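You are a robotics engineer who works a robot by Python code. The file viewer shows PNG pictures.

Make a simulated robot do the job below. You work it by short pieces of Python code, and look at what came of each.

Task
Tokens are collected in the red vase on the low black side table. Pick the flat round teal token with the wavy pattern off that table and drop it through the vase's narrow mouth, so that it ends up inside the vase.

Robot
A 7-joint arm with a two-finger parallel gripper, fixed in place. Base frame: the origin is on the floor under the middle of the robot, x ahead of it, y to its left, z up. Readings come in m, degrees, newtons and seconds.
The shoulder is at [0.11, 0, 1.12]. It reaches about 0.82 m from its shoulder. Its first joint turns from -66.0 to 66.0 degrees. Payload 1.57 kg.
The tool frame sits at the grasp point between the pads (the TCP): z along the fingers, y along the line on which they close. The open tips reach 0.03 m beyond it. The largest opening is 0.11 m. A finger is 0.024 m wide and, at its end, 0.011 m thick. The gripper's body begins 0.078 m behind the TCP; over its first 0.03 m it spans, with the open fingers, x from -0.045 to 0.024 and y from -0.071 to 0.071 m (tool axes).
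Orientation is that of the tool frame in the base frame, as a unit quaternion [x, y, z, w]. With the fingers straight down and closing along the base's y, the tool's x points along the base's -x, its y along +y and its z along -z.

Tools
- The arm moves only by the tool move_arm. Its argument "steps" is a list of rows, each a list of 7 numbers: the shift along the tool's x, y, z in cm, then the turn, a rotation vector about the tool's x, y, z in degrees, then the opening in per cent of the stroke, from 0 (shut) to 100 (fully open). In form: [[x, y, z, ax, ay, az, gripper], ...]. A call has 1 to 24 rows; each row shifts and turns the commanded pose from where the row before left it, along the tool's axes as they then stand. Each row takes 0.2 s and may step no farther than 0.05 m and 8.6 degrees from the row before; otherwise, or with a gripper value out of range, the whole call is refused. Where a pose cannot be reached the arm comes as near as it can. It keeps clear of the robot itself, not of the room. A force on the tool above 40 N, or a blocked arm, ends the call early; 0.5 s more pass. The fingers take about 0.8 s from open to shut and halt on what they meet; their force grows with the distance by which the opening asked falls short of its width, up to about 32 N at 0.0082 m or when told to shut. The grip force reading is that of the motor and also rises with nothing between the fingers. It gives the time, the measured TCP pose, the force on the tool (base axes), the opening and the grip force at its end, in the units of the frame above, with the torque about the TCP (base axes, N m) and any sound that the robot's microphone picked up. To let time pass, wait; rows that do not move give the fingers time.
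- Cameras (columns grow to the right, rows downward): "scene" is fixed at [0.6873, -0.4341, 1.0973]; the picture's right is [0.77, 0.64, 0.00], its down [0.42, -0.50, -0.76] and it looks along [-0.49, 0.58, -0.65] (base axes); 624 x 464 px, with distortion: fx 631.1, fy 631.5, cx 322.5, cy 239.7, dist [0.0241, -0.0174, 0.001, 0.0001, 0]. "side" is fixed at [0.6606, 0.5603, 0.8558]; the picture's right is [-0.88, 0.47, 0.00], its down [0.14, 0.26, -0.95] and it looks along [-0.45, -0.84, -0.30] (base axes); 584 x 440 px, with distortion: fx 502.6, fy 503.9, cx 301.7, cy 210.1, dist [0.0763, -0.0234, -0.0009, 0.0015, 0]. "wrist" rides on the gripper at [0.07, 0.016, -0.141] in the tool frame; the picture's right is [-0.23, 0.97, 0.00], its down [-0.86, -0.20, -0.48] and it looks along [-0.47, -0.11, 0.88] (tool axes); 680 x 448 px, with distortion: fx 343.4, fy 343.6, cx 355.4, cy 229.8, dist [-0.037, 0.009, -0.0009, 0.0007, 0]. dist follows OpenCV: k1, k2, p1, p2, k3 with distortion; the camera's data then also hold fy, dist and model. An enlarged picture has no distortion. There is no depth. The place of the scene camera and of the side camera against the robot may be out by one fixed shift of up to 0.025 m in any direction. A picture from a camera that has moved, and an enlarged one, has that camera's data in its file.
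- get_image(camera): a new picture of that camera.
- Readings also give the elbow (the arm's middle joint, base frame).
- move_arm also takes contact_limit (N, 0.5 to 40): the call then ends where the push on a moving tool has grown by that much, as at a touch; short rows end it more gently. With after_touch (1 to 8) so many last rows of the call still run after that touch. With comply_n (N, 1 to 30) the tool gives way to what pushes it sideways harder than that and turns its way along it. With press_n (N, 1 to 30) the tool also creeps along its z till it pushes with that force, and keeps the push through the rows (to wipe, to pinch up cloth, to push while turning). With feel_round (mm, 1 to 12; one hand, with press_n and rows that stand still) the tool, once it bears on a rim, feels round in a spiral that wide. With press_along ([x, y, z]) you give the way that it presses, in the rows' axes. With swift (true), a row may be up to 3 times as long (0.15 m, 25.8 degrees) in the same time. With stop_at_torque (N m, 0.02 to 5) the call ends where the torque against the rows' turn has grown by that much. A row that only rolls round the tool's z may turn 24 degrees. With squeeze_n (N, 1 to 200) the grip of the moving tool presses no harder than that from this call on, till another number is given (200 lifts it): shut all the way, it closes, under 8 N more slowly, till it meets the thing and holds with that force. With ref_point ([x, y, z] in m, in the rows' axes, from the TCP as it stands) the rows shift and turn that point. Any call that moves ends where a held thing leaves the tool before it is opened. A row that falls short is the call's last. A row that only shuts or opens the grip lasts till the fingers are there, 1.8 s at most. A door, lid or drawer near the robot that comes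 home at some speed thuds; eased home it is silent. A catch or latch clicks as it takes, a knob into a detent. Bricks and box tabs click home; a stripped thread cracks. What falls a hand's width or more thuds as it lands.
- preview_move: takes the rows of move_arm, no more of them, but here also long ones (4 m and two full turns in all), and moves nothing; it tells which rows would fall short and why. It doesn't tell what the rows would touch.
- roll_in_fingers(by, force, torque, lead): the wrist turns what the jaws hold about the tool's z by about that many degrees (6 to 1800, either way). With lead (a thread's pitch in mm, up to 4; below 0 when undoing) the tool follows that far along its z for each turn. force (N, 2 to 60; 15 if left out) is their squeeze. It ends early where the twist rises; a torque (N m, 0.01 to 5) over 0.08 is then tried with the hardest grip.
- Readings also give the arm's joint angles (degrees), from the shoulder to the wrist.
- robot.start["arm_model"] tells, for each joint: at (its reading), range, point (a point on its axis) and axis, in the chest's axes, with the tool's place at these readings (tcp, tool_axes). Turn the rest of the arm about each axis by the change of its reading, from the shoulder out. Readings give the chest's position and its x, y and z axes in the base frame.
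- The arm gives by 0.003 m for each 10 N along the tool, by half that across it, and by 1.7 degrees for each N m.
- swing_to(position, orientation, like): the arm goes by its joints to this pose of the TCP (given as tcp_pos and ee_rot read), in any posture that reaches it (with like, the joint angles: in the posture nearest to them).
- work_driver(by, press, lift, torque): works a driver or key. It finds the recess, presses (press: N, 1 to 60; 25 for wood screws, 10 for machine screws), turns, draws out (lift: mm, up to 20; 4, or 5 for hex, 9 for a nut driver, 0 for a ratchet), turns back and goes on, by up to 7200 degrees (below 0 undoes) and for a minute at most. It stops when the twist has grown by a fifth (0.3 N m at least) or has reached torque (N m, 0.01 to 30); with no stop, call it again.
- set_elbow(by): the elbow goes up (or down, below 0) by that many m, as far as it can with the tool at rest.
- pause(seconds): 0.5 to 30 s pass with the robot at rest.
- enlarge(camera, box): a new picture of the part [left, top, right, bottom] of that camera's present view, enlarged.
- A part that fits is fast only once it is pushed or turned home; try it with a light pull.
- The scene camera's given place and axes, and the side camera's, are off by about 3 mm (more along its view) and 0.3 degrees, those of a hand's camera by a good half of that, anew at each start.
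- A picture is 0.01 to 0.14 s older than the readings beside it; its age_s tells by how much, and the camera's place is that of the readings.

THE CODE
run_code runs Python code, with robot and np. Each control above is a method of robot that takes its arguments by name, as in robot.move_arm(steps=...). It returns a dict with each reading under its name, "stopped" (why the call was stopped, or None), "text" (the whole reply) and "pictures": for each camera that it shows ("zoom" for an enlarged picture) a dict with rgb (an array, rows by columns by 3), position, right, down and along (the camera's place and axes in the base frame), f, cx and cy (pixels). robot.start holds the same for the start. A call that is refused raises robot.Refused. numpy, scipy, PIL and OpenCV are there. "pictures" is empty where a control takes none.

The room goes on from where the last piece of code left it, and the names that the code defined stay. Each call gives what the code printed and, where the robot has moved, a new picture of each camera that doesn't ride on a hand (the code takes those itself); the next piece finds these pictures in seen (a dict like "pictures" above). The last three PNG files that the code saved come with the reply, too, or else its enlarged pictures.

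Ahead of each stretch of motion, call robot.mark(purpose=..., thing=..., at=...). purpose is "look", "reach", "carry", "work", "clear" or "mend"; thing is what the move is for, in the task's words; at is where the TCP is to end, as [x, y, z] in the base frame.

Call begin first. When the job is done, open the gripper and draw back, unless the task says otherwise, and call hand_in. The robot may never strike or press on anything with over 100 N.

Request:
begin()

```text
The code runs in /workdir/runs/start0.
t: 0.0
tcp_pos: [0.3888, 0.0253, 0.7806]
ee_rot: [0.0, 1.0, 0.0, 0.0]
contact_force: [-0.1, -0.3, 0.8]
torque: [0.02, -0.03, 0.02]
grip_width: 0.11
finger_force: 0.0
joint angles: [-12.2, 60.5, 2.7, 130.6, 11.9, -11.3, 1.8]
elbow: [0.4057, 0.0664, 1.2596]
chest position: [0.1107, -0.0003, 1.1214]
chest axes: [[1.0, -0.0002, 0.0], [0.0002, 1.0, 0.0], [0.0, 0.0, 1.0]]
at 0 s; pictures: scene, side
```

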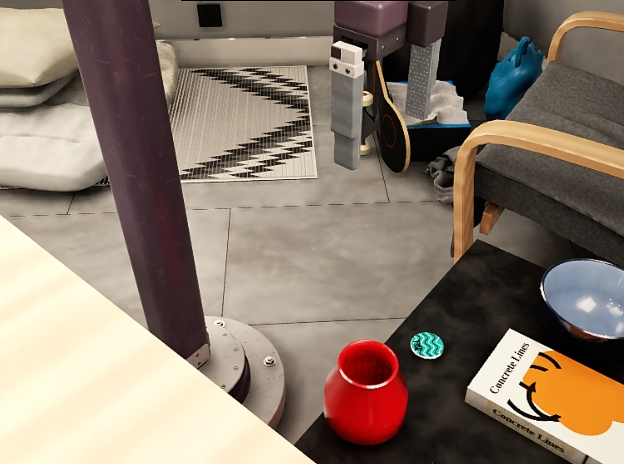

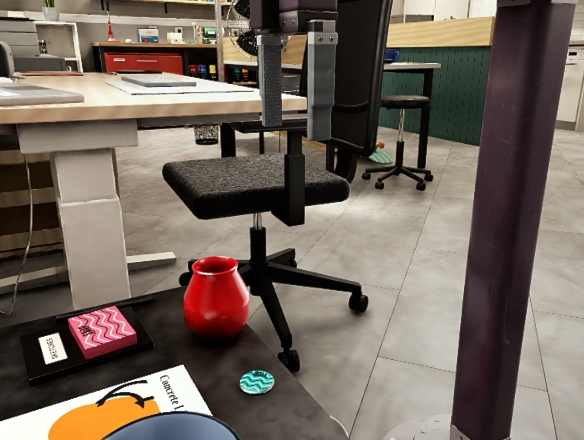

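```python
from PIL import Image
import cv2
print(robot.start.keys())
for k,v in robot.start['pictures'].items():
    print(k,{a:b for a,b in v.items() if a!='rgb'})
print(robot.start['arm_model'])
w=robot.get_image(camera='wrist')
print({a:b for a,b in w['pictures']['wrist'].items() if a!='rgb'})
Image.fromarray(w['pictures']['wrist']['rgb']).save('w0.png')
z1=robot.enlarge(camera='scene',box=[310,315,460,455])
z2=robot.enlarge(camera='side',box=[160,245,310,405])
for z,n in((z1,'z1'),(z2,'z2')):
    p=z['pictures']['zoom'];print(p['rgb'].shape,{a:b for a,b in p.items() if a!='rgb'})
    Image.fromarray(p['rgb']).save(n+'.png')
```

```text
dict_keys(['stopped', 'text', 't', 'tcp_pos', 'ee_rot', 'contact_force', 'torque', 'grip_width', 'finger_force', 'joint angles', 'elbow', 'chest position', 'chest axes', 'pictures', 'arm_model'])
scene {'position': array([ 0.6873, -0.4341,  1.0973]), 'right': array([0.7667, 0.642 , 0.    ]), 'down': array([ 0.4181, -0.4993, -0.7589]), 'along': array([-0.4872,  0.5819, -0.6512]), 'f': 631.1, 'cx': 322.5, 'cy': 239.7, 'fy': 631.5, 'dist': array([ 0.0241, -0.0174,  0.001 ,  0.0001,  0.    ]), 'model': 'radial', 'age_s': 0.107}
wrist {'position': array([0.3195, 0.0397, 0.9231]), 'right': array([ 2.264e-01,  9.740e-01, -4.000e-04]), 'down': array([ 0.8552, -0.1985,  0.4787]), 'along': array([ 0.4663, -0.1088, -0.878 ]), 'f': 343.4, 'cx': 355.4, 'cy': 229.8, 'fy': 343.6, 'dist': array([-0.037 ,  0.009 , -0.0009,  0.0007,  0.    ]), 'model': 'radial', 'age_s': 0.092}
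side {'position': array([0.6606, 0.5603, 0.8558]), 'right': array([-0.8838,  0.4678,  0.    ]), 'down': array([ 0.1392,  0.263 , -0.9547]), 'along': array([-0.4466, -0.8438, -0.2976]), 'f': 502.6, 'cx': 301.7, 'cy': 210.1, 'fy': 503.9, 'dist': array([ 0.0763, -0.0234, -0.0009,  0.0015,  0.    ]), 'model': 'radial', 'age_s': 0.095}
{'at': [-12.15, 60.46, 2.69, 130.62, 11.88, -11.27, 1.85], 'range': [[-64.0, 64.0], [-84.0, 118.0], [-147.0, 147.0], [2.0, 147.0], [-164.0, 164.0], [-115.0, 115.0], [-172.0, 172.0]], 'point': [[0.0, 0.0, -0.114], [0.0, 0.0, 0.0], [0.0858, 0.0185, 0.0498], [0.2988, 0.0656, 0.1425], [0.3092, 0.0716, 0.0609], [0.2783, 0.0243, -0.1016], [0.2782, 0.0243, -0.1656]], 'axis': [[0.0, 0.0, -1.0], [-0.2105, 0.9776, 0.0], [0.8505, 0.1831, 0.4931], [-0.2329, 0.9716, 0.0409], [-0.1957, -0.0057, -0.9807], [-0.0319, 0.9995, 0.0006], [-0.0003, 0.0006, -1.0]], 'slides': [False, False, False, False, False, False, False], 'tcp': [0.2782, 0.0244, -0.3386], 'tool_axes': [[-1.0, 0.0004, 0.0003], [0.0004, 1.0, 0.0006], [-0.0003, 0.0006, -1.0]]}
{'position': array([0.3195, 0.0397, 0.9231]), 'right': array([ 2.264e-01,  9.740e-01, -4.000e-04]), 'down': array([ 0.8552, -0.1985,  0.4787]), 'along': array([ 0.4663, -0.1088, -0.878 ]), 'f': 343.4, 'cx': 355.4, 'cy': 229.8, 'fy': 343.6, 'dist': array([-0.037 ,  0.009 , -0.0009,  0.0007,  0.    ]), 'model': 'radial', 'age_s': 0.092}
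(458, 624, 3) {'position': array([ 0.6873, -0.4341,  1.0973]), 'right': array([0.7667, 0.642 , 0.    ]), 'down': array([ 0.4181, -0.4993, -0.7589]), 'along': array([-0.4872,  0.5819, -0.6512]), 'f': 2076.2, 'cx': 106.7, 'cy': -247.1, 'age_s': 0.107}
(443, 584, 3) {'position': array([0.6606, 0.5603, 0.8558]), 'right': array([-0.8838,  0.4678,  0.    ]), 'down': array([ 0.1392,  0.263 , -0.9547]), 'along': array([-0.4466, -0.8438, -0.2976]), 'f': 1409.9, 'cx': 478.1, 'cy': -97.4, 'age_s': 0.095}
at 0 s; pictures: w0.png, z1.png, z2.png
```

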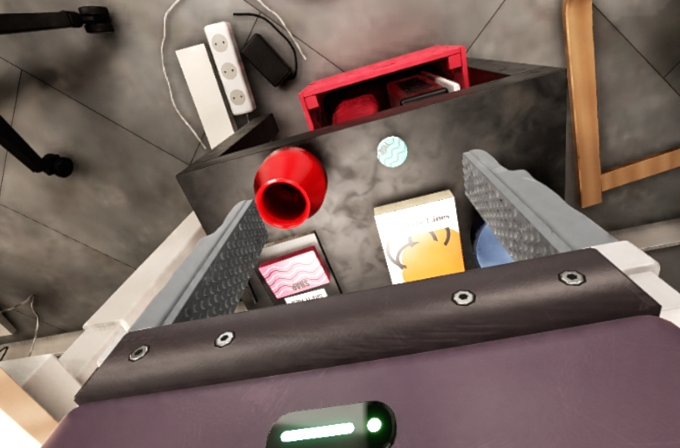

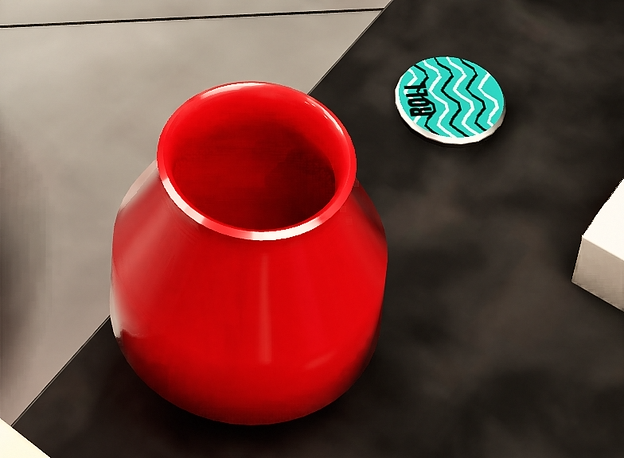

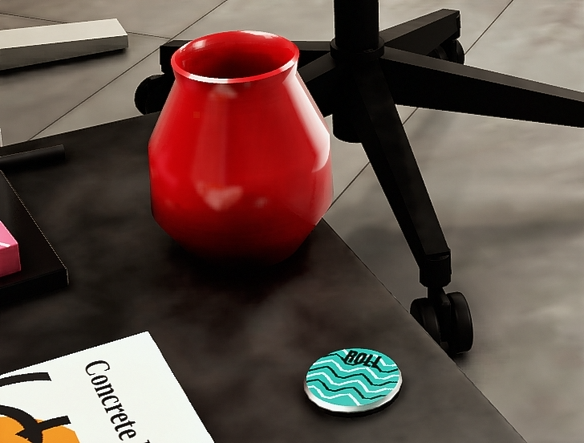

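```python
def zoom(cam,box,n):
    p=robot.enlarge(camera=cam,box=box)['pictures']['zoom']
    Image.fromarray(p['rgb']).save(n+'.png'); print(n,p['rgb'].shape,p['f'],p['cx'],p['cy'])
    return p
ts=zoom('scene',[387,316,467,376],'ts')
td=zoom('side',[217,352,297,412],'td')
tw=zoom('wrist',[347,122,437,182],'tw')
```

```text
ts (458, 624, 3) 4831.1 -486.6 -582.4
td (443, 584, 3) 3693.8 618.6 -1027.9
tw (449, 680, 3) 2551.8 66.8 804.0
at 0 s; pictures: ts.png, td.png, tw.png
```

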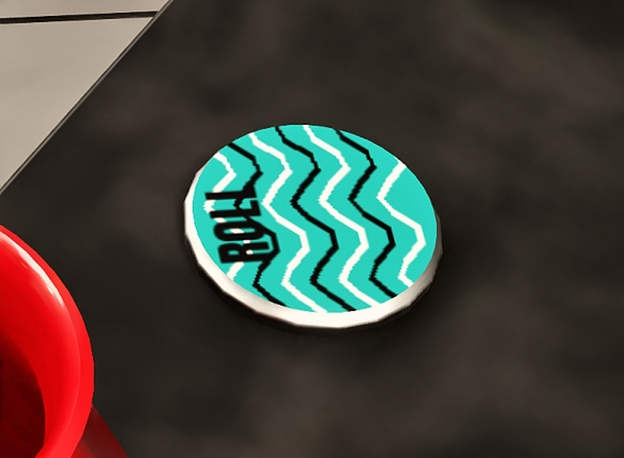

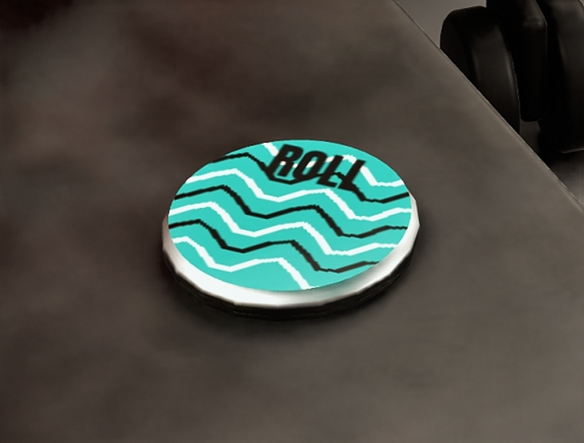

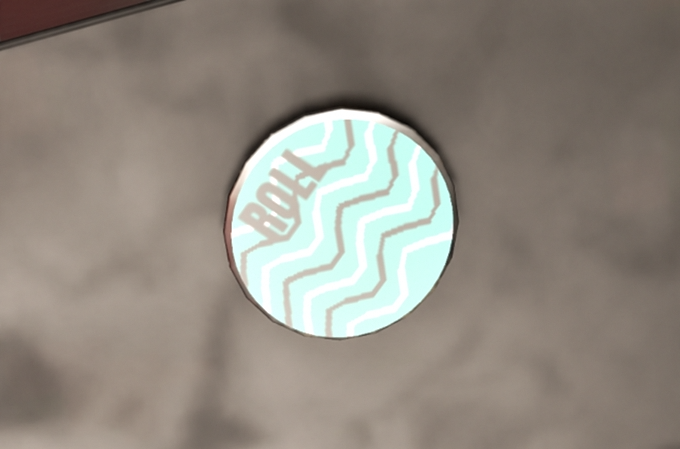

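```python
vs=zoom('scene',[318,327,418,402],'vs')
vd=zoom('side',[170,235,260,303],'vd')
vw=zoom('wrist',[220,140,360,235],'vw')
```

```text
vs (458, 624, 3) 3871.3 33.1 -534.4
vd (443, 584, 3) 3277.3 855.4 -160.9
vw (449, 680, 3) 1612.1 649.8 424.2
at 0 s; pictures: vs.png, vd.png, vw.png
```

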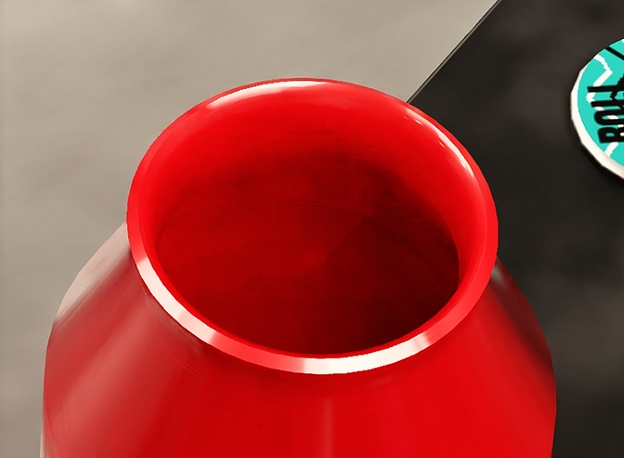

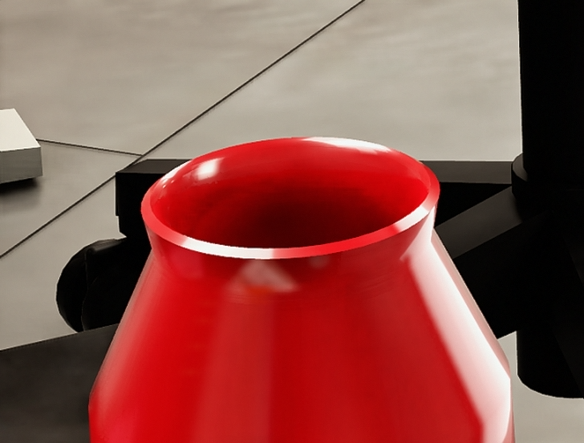

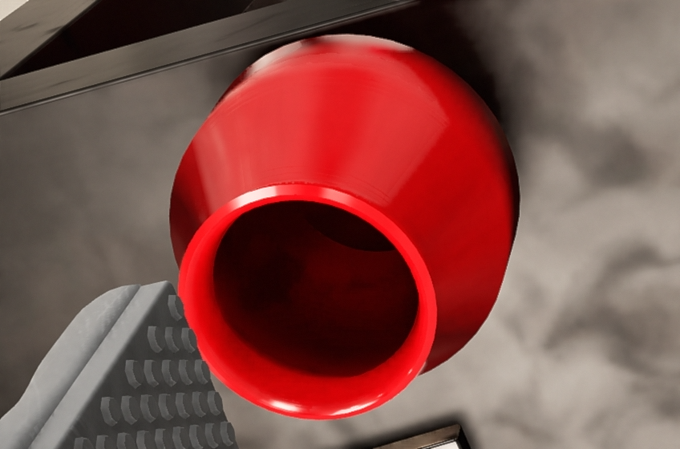

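```python
from scipy.optimize import least_squares
from scipy.spatial.transform import Rotation as R
def ray(p,u,v):
    if 'dist' in p:
        K=np.array([[p['f'],0,p['cx']],[0,p['fy'],p['cy']],[0,0,1]])
        x,y=cv2.undistortPoints(np.array([[[u,v]]],float),K,np.array(p['dist']))[0,0]
    else: x,y=(u-p['cx'])/p['f'],(v-p['cy'])/p['f']
    d=p['along']+x*p['right']+y*p['down']; return d/np.linalg.norm(d)
def proj(p,X,sh=0):
    d=np.atleast_2d(X)-(p['position']+sh)
    c=np.stack([d@p['right'],d@p['down'],d@p['along']],1)
    if 'dist' in p:
        K=np.array([[p['f'],0,p['cx']],[0,p['fy'],p['cy']],[0,0,1]])
        return cv2.projectPoints(c,np.zeros(3),np.zeros(3),K,np.array(p['dist']))[0][:,0]
    return np.stack([p['cx']+p['f']*c[:,0]/c[:,2],p['cy']+p['f']*c[:,1]/c[:,2]],1)
def tri(obs):
    A=np.zeros((3,3));b=np.zeros(3)
    for o,d in obs:
        M=np.eye(3)-np.outer(d,d);A+=M;b+=M@o
    X=np.linalg.solve(A,b)
    return X,[np.linalg.norm(np.cross(X-o,d)) for o,d in obs]
def tealpts(p):
    a=p['rgb'].astype(int)
    m=((a[...,1]-a[...,0]>22)&(a[...,1]>120)).astype(np.uint8)
    m=cv2.morphologyEx(m,cv2.MORPH_OPEN,np.ones((2,2),np.uint8))
    pts=np.argwhere(m)[:,::-1].astype(np.int32)
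    h=cv2.convexHull(pts)[:,0]
    return h.astype(float)
T={}
for n,p in(('s',ts),('d',td),('w',tw)):
    h=tealpts(p);e=cv2.fitEllipse(h.astype(np.float32));print(n,len(h),e);T[n]=(p,h,e)
O={n:(p['position'],ray(p,*e[0])) for n,(p,h,e) in T.items()}
print(tri([O['s'],O['d']]),tri([O['s'],O['w']]),tri([O['d'],O['w']]))
Vp={'s':(vs,[(127,212),(140,163),(180,116),(240,86),(300,78),(360,86),(410,104),(460,143),(490,190),(498,235),(485,287),(445,336),(390,365),(330,374),(270,367),(210,345),(160,304),(134,258)]),
'd':(vd,[(141,208),(155,182),(200,157),(260,141),(320,137),(380,146),(420,163),(440,189)]),
'w':(vw,[(178,285),(190,243),(225,205),(290,184),(350,195),(400,230),(430,275),(437,320),(420,372),(380,406),(325,420),(270,410),(220,379)])}
def circres(p,pts,c,r,sh):
    o=p['position']+sh;res=[]
    for u,v in pts:
        d=ray(p,u,v);X=o+d*(c[2]-o[2])/d[2]
        res.append(np.linalg.norm(X[:2]-c[:2])-r)
    return np.array(res)/np.sqrt(len(pts))
def F(x):
    sh=x[8:11];res=[]
    for n in 'sdw':
        s=sh if n!='w' else np.zeros(3)
        if n=='s': s=s+x[11:14]
        if n=='d': s=s+x[14:17]
        res+=list(circres(T[n][0],T[n][1],x[0:3],x[3],s)/0.0002)
        res+=list(circres(Vp[n][0],Vp[n][1],x[4:7],x[7],s)/0.0003)
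    return np.r_[res,sh/0.015,x[11:17]/0.004]
s=least_squares(F,np.r_[0.45,0.05,0.45,0.02,0.45,-0.1,0.55,0.03,np.zeros(9)])
print(np.round(s.x,4),s.cost, np.round(np.sqrt(np.diag(np.linalg.inv(s.jac.T@s.jac))),4))
gs=zoom('scene',[310,20,470,185],'gs')
gd=zoom('side',[230,20,370,150],'gd')
```

```text
s 71 ((314.7469482421875, 219.85287475585938), (185.40879821777344, 248.26902770996094), 102.83438110351562)
d 57 ((291.8443908691406, 217.88978576660156), (155.3742218017578, 243.82960510253906), 87.08330535888672)
w 65 ((343.556396484375, 228.3380584716797), (213.17543029785156, 224.01539611816406), 54.41531753540039)
(array([0.45443875, 0.05699718, 0.46537663]), [np.float64(0.0032028185564661788), np.float64(0.0032028185564661597)]) (array([0.45435133, 0.05703951, 0.4697684 ]), [np.float64(0.0026926060554257995), np.float64(0.0026926060554257883)]) (array([0.45796168, 0.05888325, 0.4655881 ]), [np.float64(0.00025061266313330374), np.float64(0.00025061266313338804)])
[ 0.4607  0.0592  0.4564  0.0206  0.4629 -0.0808  0.5565  0.032   0.0054
 -0.0038 -0.0096  0.0056  0.0016  0.0044 -0.0053 -0.0019 -0.005 ] 12.442512929507423 [0.001  0.0003 0.0031 0.0002 0.001  0.0008 0.0026 0.0003 0.0034 0.0031
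 0.0033 0.0029 0.0039 0.0032 0.0029 0.0039 0.0031]
gs (458, 624, 3) 1758.1 124.1 610.6
gd (443, 584, 3) 1742.5 297.9 649.9
at 0 s; pictures: gs.png, gd.png
```

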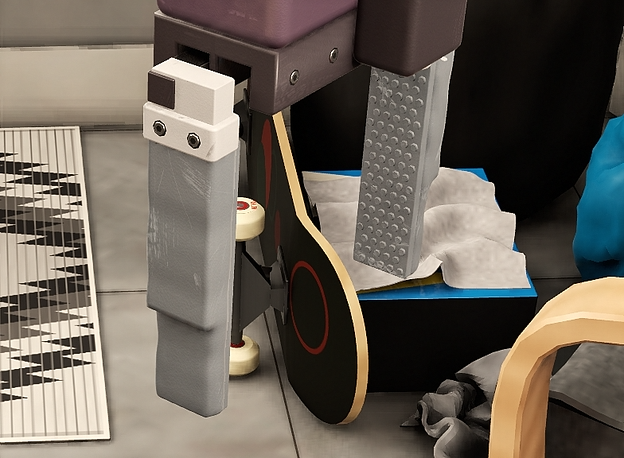

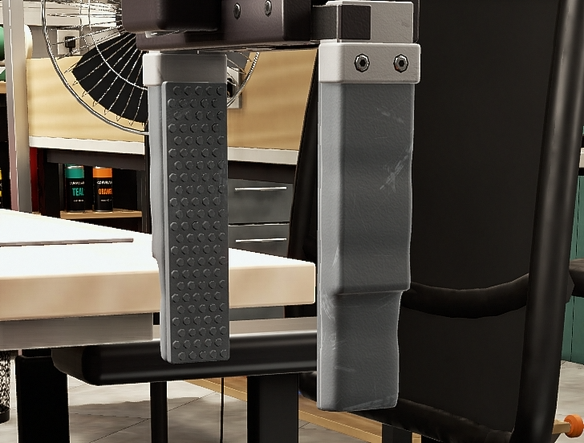

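```python
tcp=np.array(robot.start['tcp_pos'])
for n,p in(('gs',gs),('gd',gd),('w',w['pictures']['wrist'])):
    for sy in(-1,1):
        for yy in (0.055,0.066):
            print(n,sy,yy,np.round(proj(p,[tcp+[sx*0.012,sy*yy,-0.03] for sx in(-1,1)]),1).tolist())
g1=zoom('scene',[390,90,450,135],'g1')
g2=zoom('side',[250,95,340,150],'g2')
g3=zoom('scene',[320,135,380,180],'g3')
```

```text
gs -1 0.055 [[186.0, 413.6], [241.1, 439.1]]
gs -1 0.066 [[166.2, 427.4], [221.4, 453.5]]
gs 1 0.055 [[363.7, 289.5], [416.6, 310.4]]
gs 1 0.066 [[379.7, 278.3], [432.3, 298.8]]
gd -1 0.055 [[231.0, 399.5], [172.6, 404.4]]
gd -1 0.066 [[218.5, 395.4], [160.7, 400.2]]
gd 1 0.055 [[379.2, 447.8], [313.9, 454.4]]
gd 1 0.066 [[396.8, 453.5], [330.7, 460.3]]
w -1 0.055 [[254.9, 193.3], [270.0, 231.0]]
w -1 0.066 [[236.1, 197.5], [252.1, 234.8]]
w 1 0.055 [[458.9, 147.8], [462.8, 190.7]]
w 1 0.066 [[480.7, 143.0], [483.3, 186.4]]
g1 (458, 624, 3) 6435.6 -681.1 1524.1
g2 (443, 584, 3) 3265.2 335.5 787.0
g3 (458, 624, 3) 6435.6 31.5 1066.5
at 0 s; pictures: g1.png, g2.png, g3.png
```

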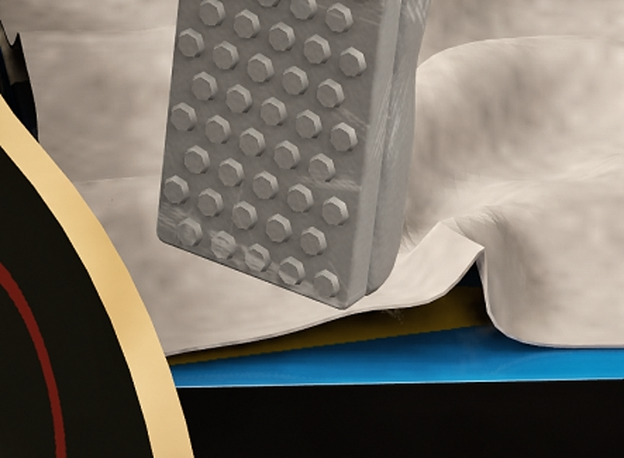

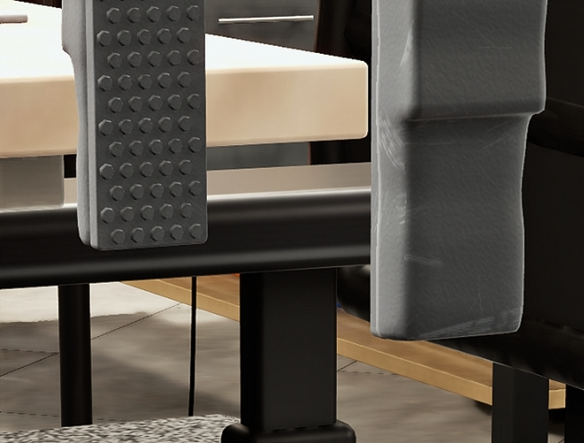

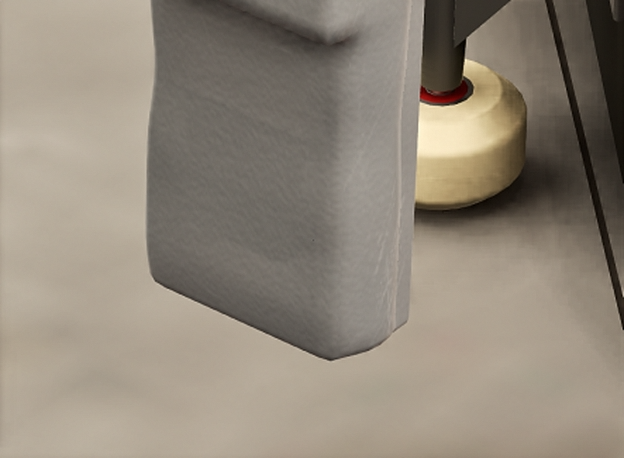

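```python
FP=[('s',g1,(-0.012,0.055),(156,241)),('s',g1,(0.012,0.055),(348,311)),
    ('s',g3,(-0.012,-0.066),(148,281)),('s',g3,(0.012,-0.066),(334,366)),('s',g3,(0.012,-0.055),(408,322)),
    ('d',g2,(0.012,-0.055),(99,251)),('d',g2,(-0.012,-0.055),(207,243)),('d',g2,(0.012,0.055),(371,333)),('d',g2,(-0.012,0.066),(522,332))]
def adj(p,dp,dr):
    q=dict(p);M=R.from_rotvec(dr).as_matrix()
    q['position']=p['position']+dp
    for k in('right','down','along'):q[k]=M@p[k]
    return q
def cams(x):
    return {'s':(x[8:11]+x[11:14],x[17:20]),'d':(x[8:11]+x[14:17],x[20:23]),'w':(x[23:26],x[26:29])}
def F(x):
    C=cams(x);res=[]
    for n in 'sdw':
        res+=list(circres(adj(T[n][0],*C[n]),T[n][1],x[0:3],x[3],0)/0.0003)
        res+=list(circres(adj(Vp[n][0],*C[n]),Vp[n][1],x[4:7],x[7],0)/0.0003)
    for n,p,(a,b),uv in FP:
        q=adj(p,*C[n]);X=tcp+x[29:32]+[a,b,-0.03]
        res+=list((proj(q,X)[0]-uv)/q['f']*0.6/0.001)
    return np.r_[res,x[8:11]/0.015,x[11:17]/0.003,x[17:23]/np.radians(0.25),x[23:26]/0.0015,x[26:29]/np.radians(0.17),x[29:32]/0.001]
s=least_squares(F,np.r_[0.45,0.05,0.45,0.02,0.45,-0.1,0.55,0.03,np.zeros(24)])
np.set_printoptions(suppress=True,linewidth=150)
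print(np.round(s.x,4),s.cost, np.round(np.sqrt(np.diag(np.linalg.inv(s.jac.T@s.jac))),4))
X0=s.x.copy();C0=cams(X0)
# thickness of token : overlay circles
def overlay(p,circs,name):
    im=cv2.resize(p['rgb'],None,fx=2,fy=2,interpolation=cv2.INTER_CUBIC)
    a=np.linspace(0,2*np.pi,90)
    for c,r,col in circs:
        P=proj(p,np.stack([c[0]+r*np.cos(a),c[1]+r*np.sin(a),c[2]+0*a],1))
        for u,v in P: cv2.circle(im,(int(round(2*u+.5)),int(round(2*v+.5))),1,col,-1)
    Image.fromarray(im).save(name)
c=X0[:3]
q=adj(td,*C0['d']);q['rgb']=(255*(q['rgb']/255.)**0.5).astype(np.uint8)
overlay(q,[(c,X0[3],(255,0,0)),(c-[0,0,.002],0.0215,(255,255,0)),(c-[0,0,.006],0.0207,(0,255,0))],'o1.png')
c=X0[4:7]
overlay(adj(vw,*C0['w']),[(c,X0[7],(0,255,0)),(c,0.029,(255,255,0)),(c-[0,0,.012],0.026,(0,255,255))],'o2.png')
overlay(adj(vs,*C0['s']),[(c,X0[7],(0,255,0)),(c,0.029,(255,255,0)),(c-[0,0,.012],0.026,(0,255,255))],'o3.png')
```

```text
[ 0.4589  0.0599  0.4537  0.0206  0.4609 -0.0807  0.5544  0.032   0.0018 -0.003  -0.0111  0.0018  0.0002  0.0016 -0.0017 -0.0003 -0.002   0.0022
 -0.0045 -0.0044  0.003  -0.0005 -0.0013 -0.0011  0.0003 -0.0007  0.0002  0.0028  0.0009  0.0005 -0.0001  0.0003] 8.900004951139113 [0.0012 0.0013 0.0019 0.0002 0.0011 0.0013 0.0015 0.0002 0.0031 0.0028 0.0031 0.0026 0.0028 0.0025 0.0026 0.0028 0.0025 0.0033 0.0034 0.0033 0.0033
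 0.0035 0.0031 0.0012 0.0012 0.0013 0.0025 0.0025 0.0027 0.0009 0.0009 0.0009]
at 0 s; pictures: o1.png, o2.png, o3.png
```

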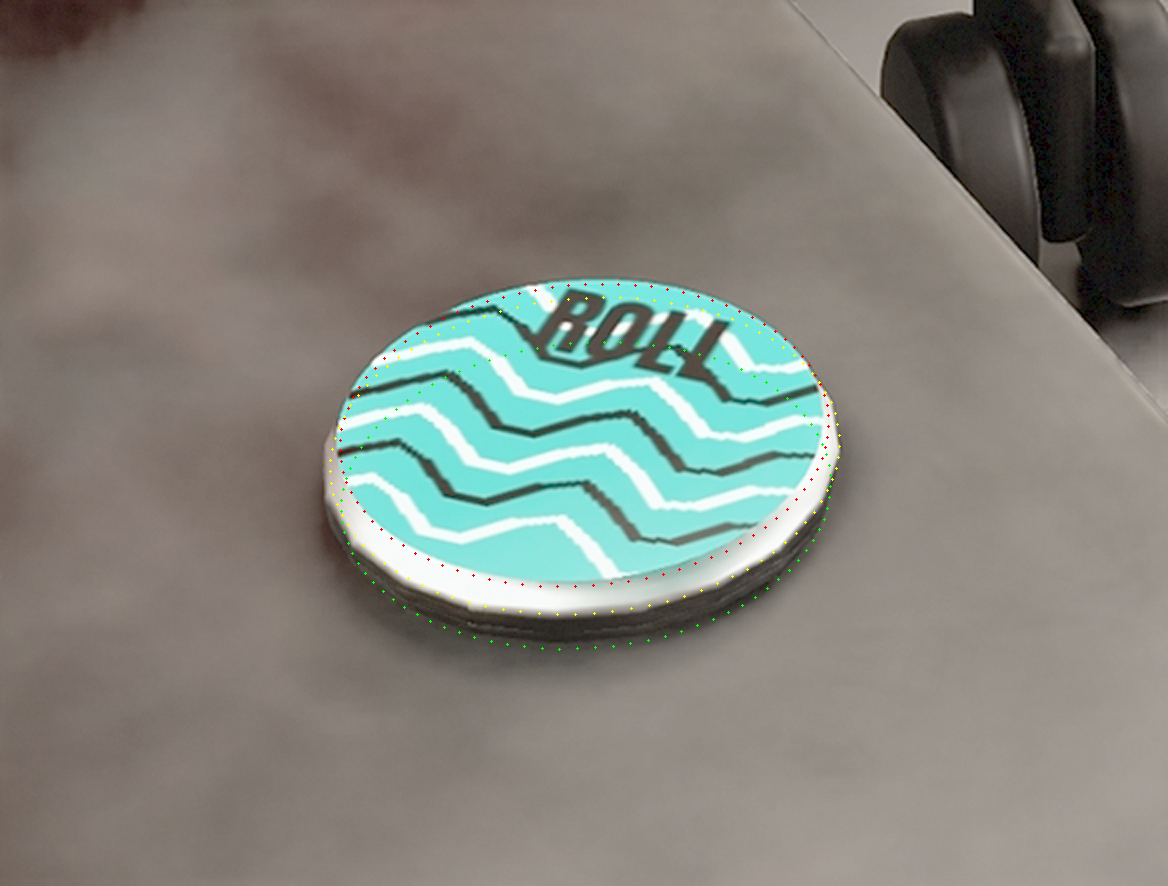

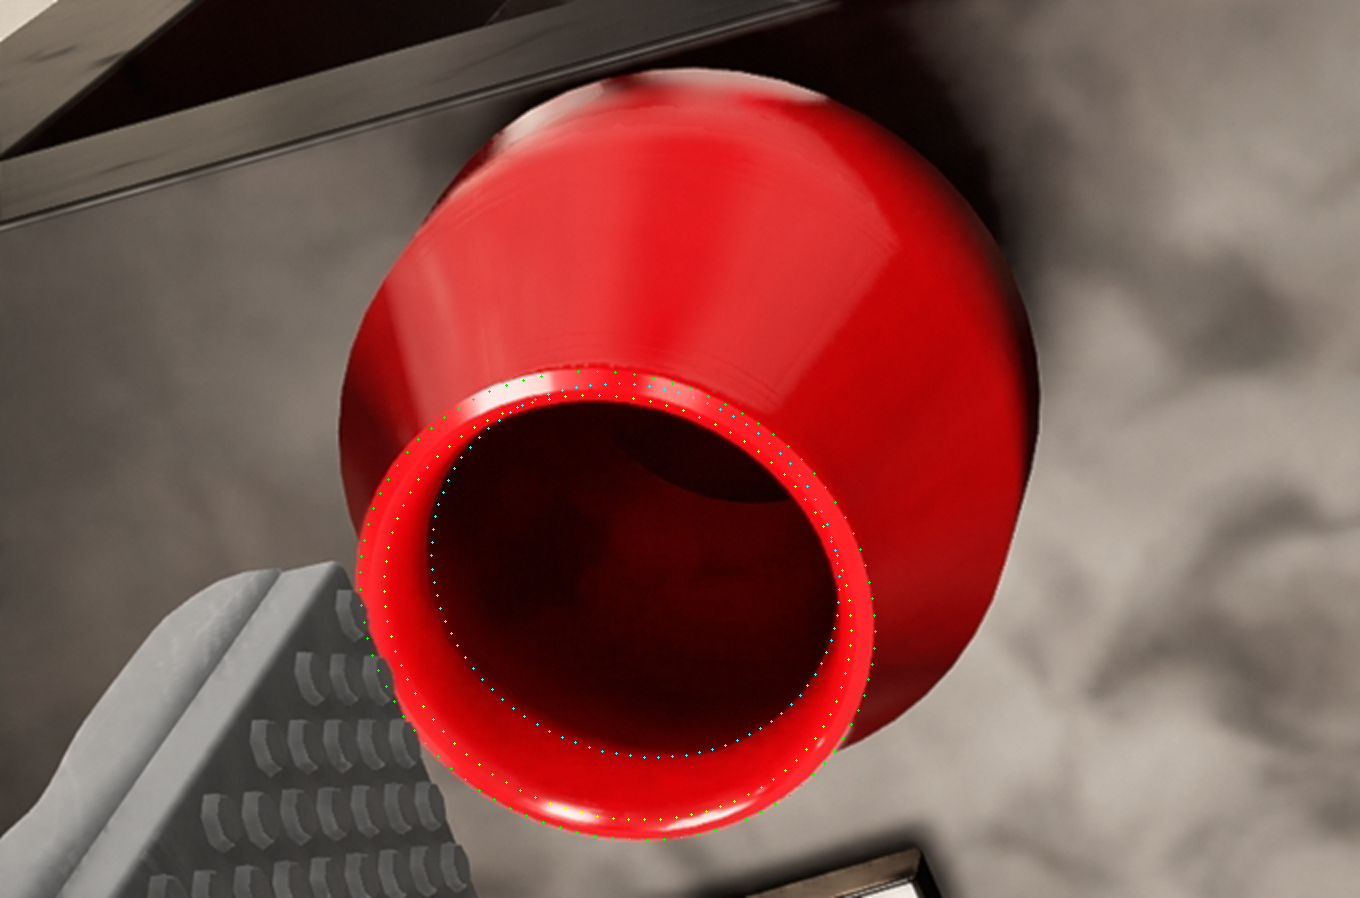

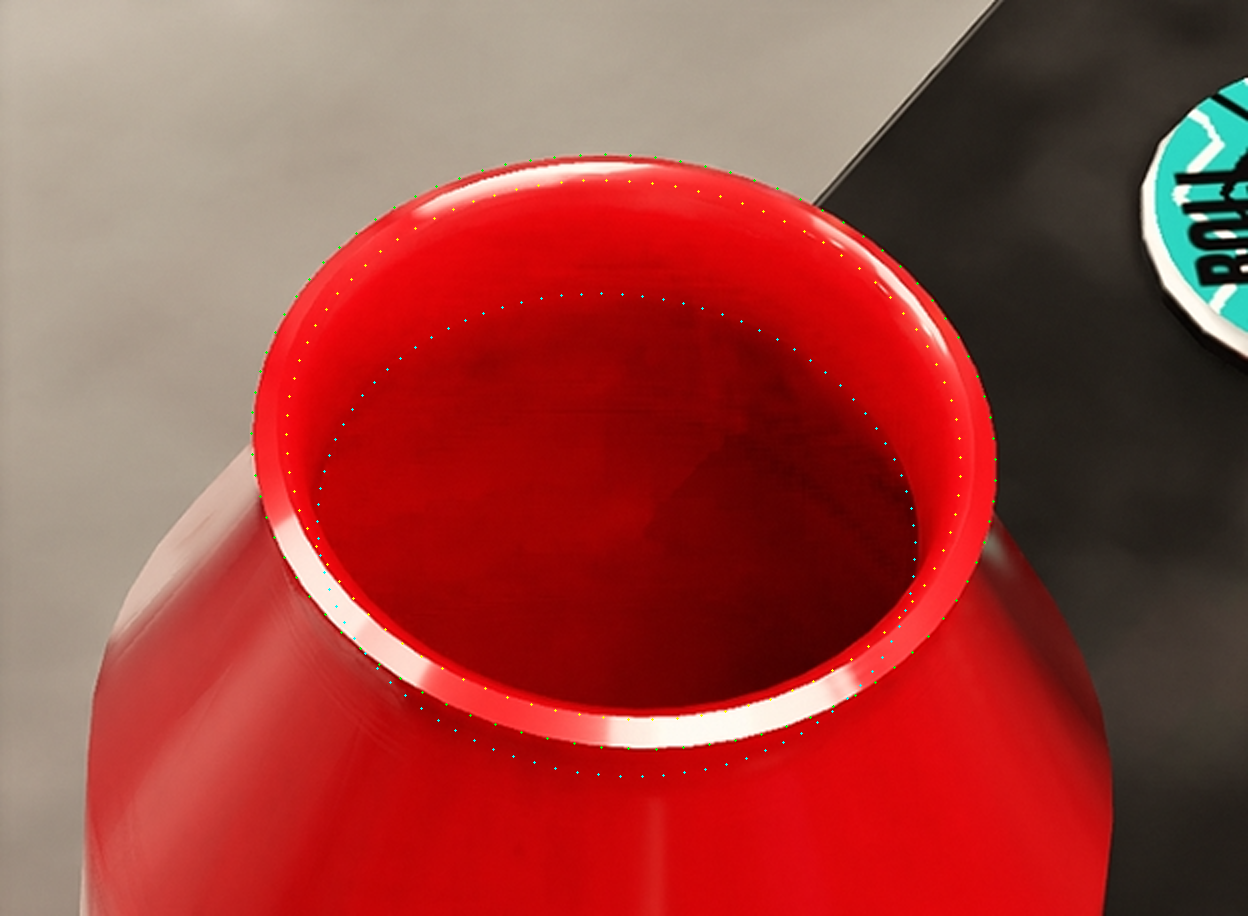

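```python
last=robot.start
def rows_to(pts,g0,g1,cur):
    Rm=R.from_quat(cur['ee_rot']).as_matrix();p=np.array(cur['tcp_pos']);rows=[]
    for i,q in enumerate(pts):
        d=Rm.T@(np.array(q)-p)*100;p=np.array(q)
        rows.append([*map(float,d),0,0,0,float(g0+(g1-g0)*(i+1)/len(pts))])
    return rows
def line(a,b,n):
    t=np.arange(1,n+1)/n;t=3*t**2-2*t**3
    return [np.array(a)+(np.array(b)-np.array(a))*k for k in t]
goal=[0.4587,0.060,0.503]
rows=rows_to(line(last['tcp_pos'],goal,10),100,55,last)
pv=robot.preview_move(steps=rows+[[0,0,2.5,0,0,0,55],[0,0,-12,0,0,0,55],[0,-14,0,0,0,0,55]])
print(pv['text'])
```

```text
every row is in reach
at 0 s; pictures: scene, side
```

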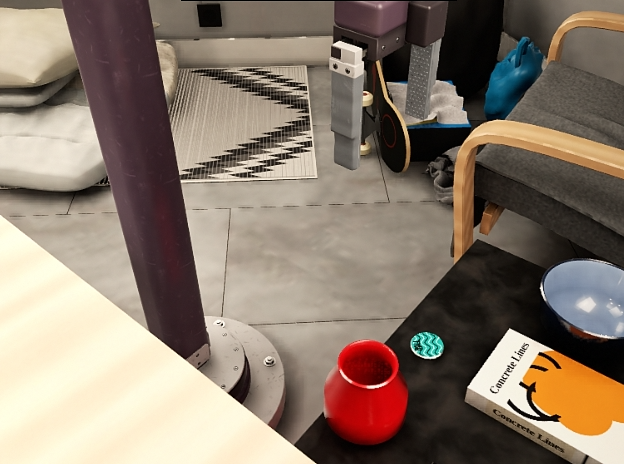

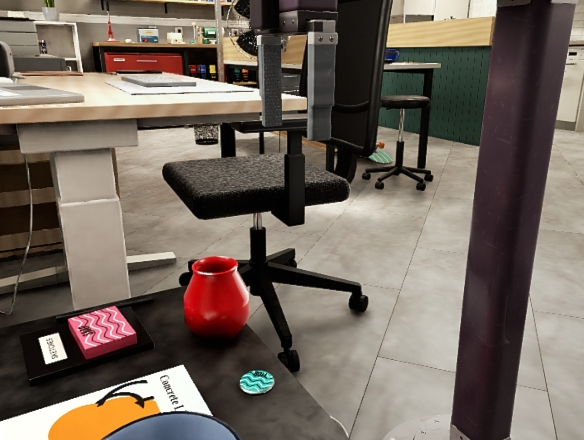

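```python
p=adj(robot.start['pictures']['scene'],*C0['s'])
for uv in((0,215),(313,463)):
    d=ray(p,*uv);print('desk edge',p['position']+d*(0.75-p['position'][2])/d[2])
robot.mark(purpose='reach',thing='teal token',at=[0.459,0.060,0.480])
last=robot.move_arm(steps=rows);print(last['text'])
w1=robot.get_image(camera='wrist')['pictures']['wrist'];Image.fromarray(w1['rgb']).save('w1.png')
s1=zoom('scene',[367,280,487,370],'s1')
d1=zoom('side',[197,320,317,410],'d1')
```

```text
desk edge [ 0.21010342 -0.28538334  0.75      ]
desk edge [ 0.56393178 -0.28993325  0.75      ]
t: 2.4
tcp_pos: [0.4586, 0.0591, 0.5038]
ee_rot: [0.002, 1.0, 0.002, -0.001]
contact_force: [0.8, 0.1, 0.6]
torque: [0.01, -0.04, 0.01]
grip_width: 0.0607
finger_force: 0.0
joint angles: [-17.1, 109.7, -0.3, 65.2, 6.5, 5.3, 10.9]
elbow: [0.4018, 0.087, 0.9815]
joints allow a turn about the tool's z of: [200.0, -280.0]
chest position: [0.1107, -0.0003, 1.1214]
chest axes: [[1.0, 0.0, 0.0], [0.0, 1.0, 0.0], [0.0, 0.0, 1.0]]
s1 (458, 624, 3) 3220.8 -220.4 -205.0
d1 (443, 584, 3) 2457.4 509.5 -527.6
at 3 s; pictures: scene, side, w1.png, s1.png, d1.png
```

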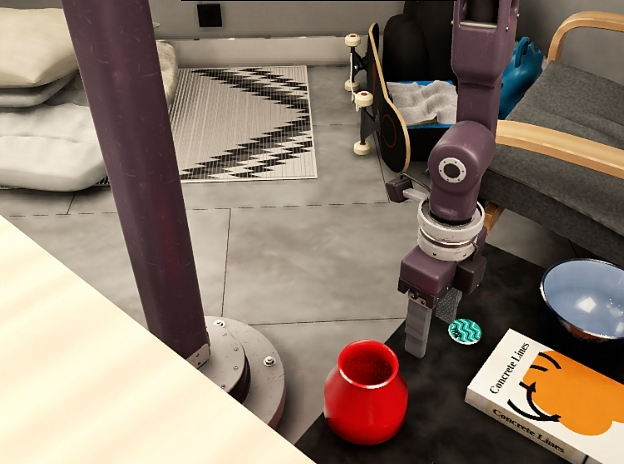

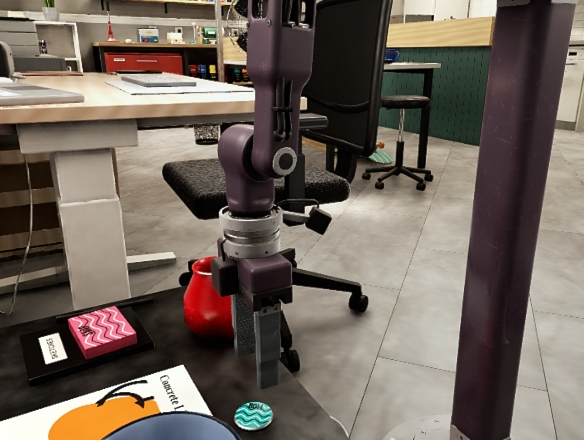

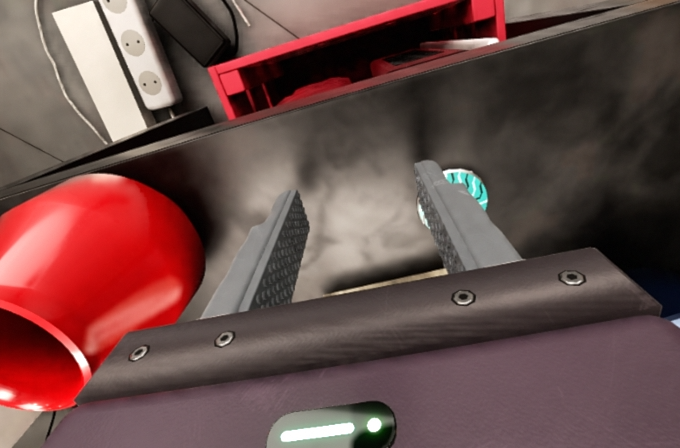

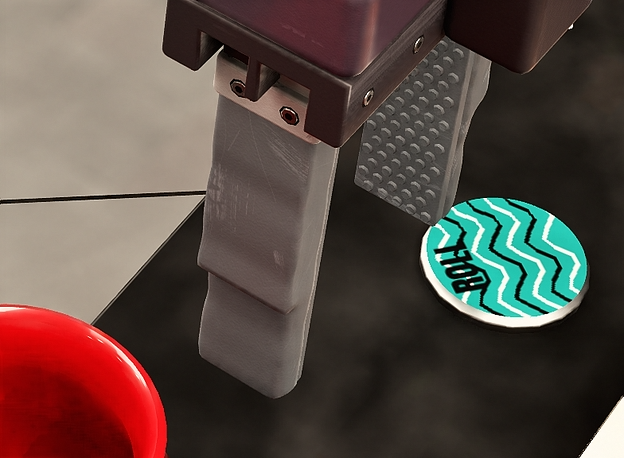

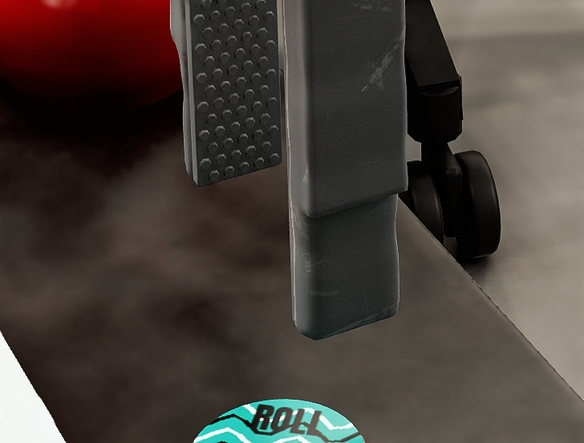

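```python
ts2=zoom('scene',[424,302,504,362],'ts2')
td2=zoom('side',[213,380,293,440],'td2')
T2={}
for n,p in(('s',ts2),('d',td2)):
    h=tealpts(p);e=cv2.fitEllipse(h.astype(np.float32));T2[n]=(p,h,e)
    q=adj(p,*C0[n])
    r=least_squares(lambda x:circres(q,h,np.r_[x[:2],X0[2]],x[2],0)*1e3,[0.47,0.1,0.02]);print(n,r.x)
r=least_squares(lambda x:np.concatenate([circres(adj(T2[n][0],*C0[n]),T2[n][1],x[:3],x[3],0)*1e3 for n in 'sd']),[0.47,0.1,0.45,0.02]);print(r.x)
vs2=zoom('scene',[318,327,418,402],'vs2')
c=X0[4:7]
overlay(adj(vs2,*C0['s']),[(c,X0[7],(0,255,0))],'vs2.png')
```

```text
ts2 (458, 624, 3) 4831.1 -768.8 -475.0
td2 (443, 584, 3) 3701.5 647.9 -1230.4
s [0.48405286 0.11207641 0.02052725]
d [0.48548118 0.11305329 0.02071892]
[0.48459051 0.11247875 0.45320438 0.02063736]
vs2 (458, 624, 3) 3871.3 33.1 -534.4
at 3 s; pictures: ts2.png, td2.png, vs2.png
```

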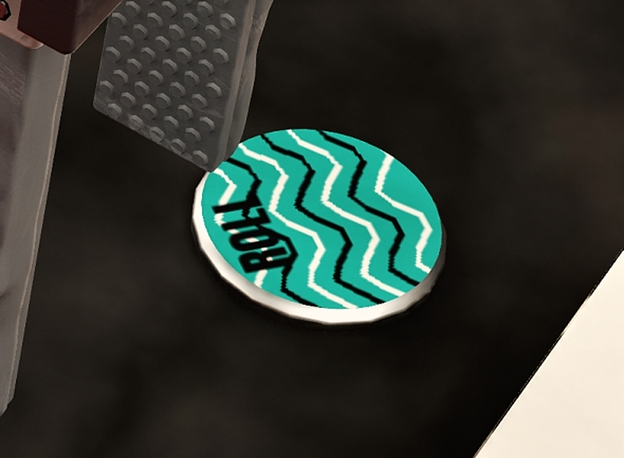

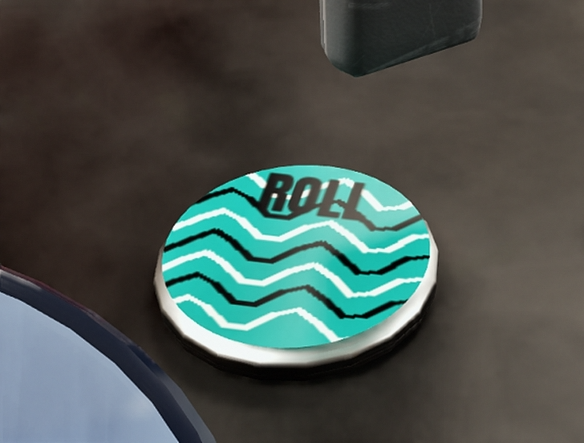

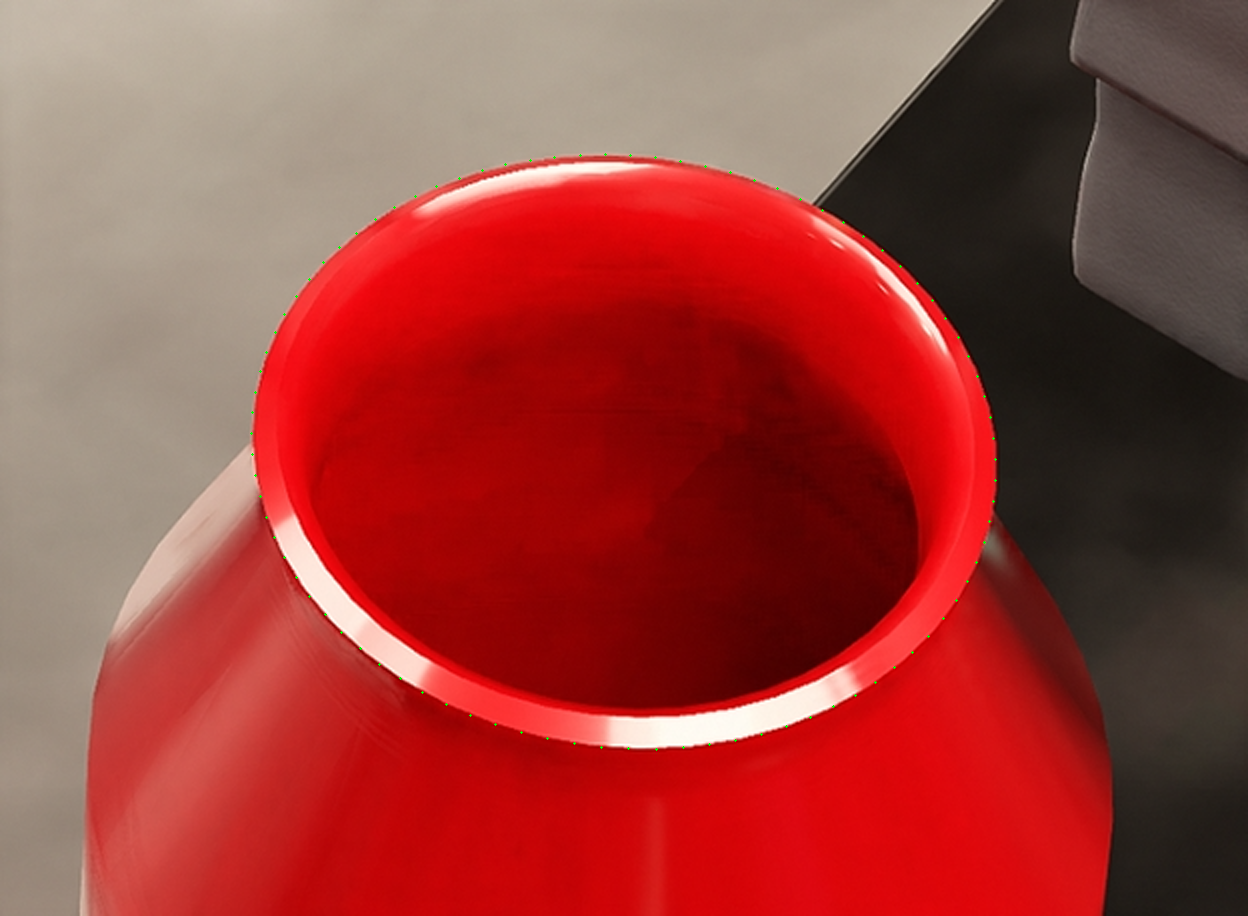

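```python
def tip(cur,a,b,z=0.03):
    # a: base-x like offset, b: base-y like offset
    return np.array(cur['tcp_pos'])+R.from_quat(cur['ee_rot']).apply([-a,b,z])
L1=last;hw=L1['grip_width']/2
FP1=[('s',s1,(-0.012,hw),(355,183)),('s',s1,(0.012,hw),(432,225)),('s',s1,(-0.012,-hw-.011),(197,354)),('s',s1,(0.012,-hw-.011),(277,402)),
('d',d1,(0.012,-hw),(197,187)),('d',d1,(-0.012,-hw),(282,165)),('d',d1,(-0.012,hw+.011),(400,314))]
for n,p,(a,b),uv in FP1: print(n,uv,proj(adj(p,*C0[n]),tip(L1,a,b)))
def F2(x):
    C=cams(x);res=list(F(x[:32]))
    for n,p,(a,b),uv in FP1:
        q=adj(p,*C[n]);res+=list((proj(q,tip(L1,a,b)+x[32:35])[0]-uv)/q['f']*0.7/0.001)
    for n in 'sd': res+=list(circres(adj(T2[n][0],*C[n]),T2[n][1],np.r_[x[35:37],x[2]],x[3],0)/0.0003)
    return np.r_[res,x[32:35]/0.001]
s=least_squares(F2,np.r_[X0,0,0,0,0.4846,0.1125]);X1=s.x;C1=cams(X1);print(np.round(X1,4),s.cost)
p=adj(seen['scene'],*C1['s'])
for nm,uv,z in(('book',(466,402),.45),('book',(510,329),.475),('bowl',(541,285),.52),('bowl',(560,320),.52)):
    d=ray(p,*uv);print(nm,p['position']+d*(z-p['position'][2])/d[2])
print(w1['position'])
overlay(adj(w1,*C1['w']),[(np.r_[X1[35:37],X1[2]],X1[3],(255,0,0)),(X1[4:7],X1[7],(0,255,0))],'o1.png')
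```

```text
s (355, 183) [[346.083456   184.71603853]]
s (432, 225) [[426.91849514 230.38207423]]
s (197, 354) [[187.26494219 352.82732106]]
s (277, 402) [[270.07549063 403.47413499]]
d (197, 187) [[202.49357921 181.55477961]]
d (282, 165) [[287.62456768 157.21735882]]
d (400, 314) [[403.63002889 305.70829565]]
[ 0.4579  0.0587  0.4539  0.0206  0.46   -0.0815  0.5545  0.032   0.0003 -0.0047 -0.0108  0.0025  0.0006  0.0015 -0.0025 -0.0008 -0.0019  0.0018
 -0.0032 -0.0065  0.0044 -0.0008 -0.0002 -0.0015 -0.0002 -0.0009 -0.0007  0.0035  0.0004 -0.     -0.0004  0.0004  0.0007  0.0005  0.      0.4838
  0.1113] 13.32778276071326
book [0.53934125 0.01656431 0.45      ]
book [0.53303014 0.131823   0.475     ]
bowl [0.54064239 0.18280754 0.52      ]
bowl [0.58395494 0.14151231 0.52      ]
[0.3886 0.0743 0.6467]
at 3 s; pictures: o1.png
```

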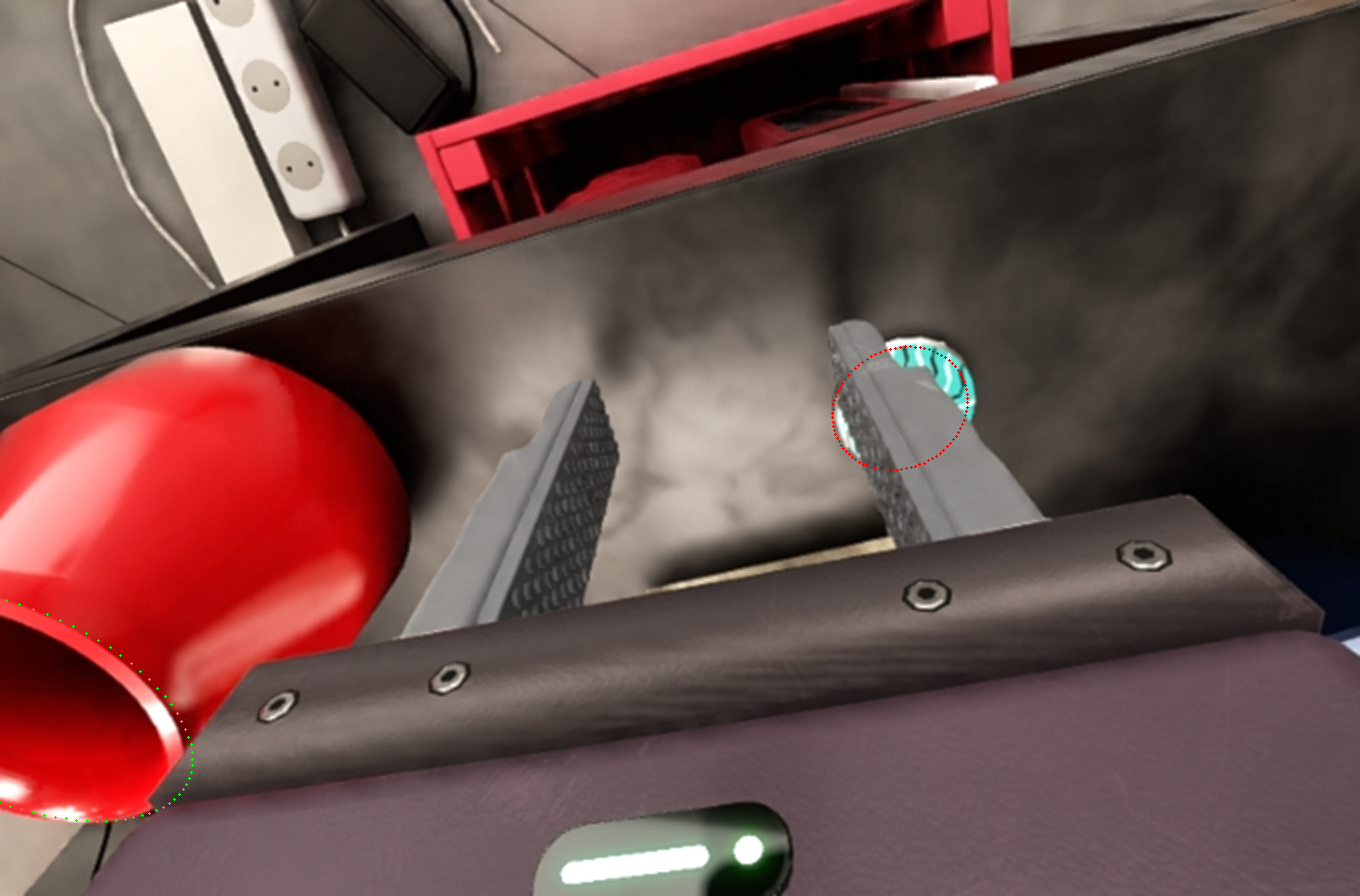

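```python
robot.mark(purpose='reach',thing='teal token',at=[0.483,0.112,0.480])
goal=np.array([0.4828,0.1115,0.494])
pts=line(last['tcp_pos'],goal,5)
for q,z in zip(pts,[0.5036,0.503,0.5015,0.498,0.494]): q[2]=z
last=robot.move_arm(steps=rows_to(pts,55,55,last));print(last['text']);L2=last
w2=zoom('wrist',[270,120,450,240],'w2')
s2=zoom('scene',[410,285,520,365],'s2')
d2=zoom('side',[203,365,303,440],'d2')
```

```text
t: 4.0
tcp_pos: [0.4824, 0.1109, 0.4951]
ee_rot: [0.001, 1.0, 0.003, -0.001]
contact_force: [0.3, -0.4, 0.0]
torque: [0.01, 0.0, 0.01]
grip_width: 0.0607
finger_force: 0.0
joint angles: [-24.1, 114.2, -1.6, 49.7, 6.1, 16.3, 18.9]
elbow: [0.3811, 0.1197, 0.9598]
joints allow a turn about the tool's z of: [170.0, -260.0]
chest position: [0.1107, -0.0003, 1.1214]
chest axes: [[1.0, 0.0, 0.0], [0.0, 1.0, 0.0], [0.0, 0.0, 1.0]]
w2 (449, 680, 3) 1278.7 322.9 410.7
s2 (458, 624, 3) 3591.3 -497.2 -254.7
d2 (443, 584, 3) 2957.5 576.6 -895.5
at 4 s; pictures: scene, side, w2.png, s2.png, d2.png
```

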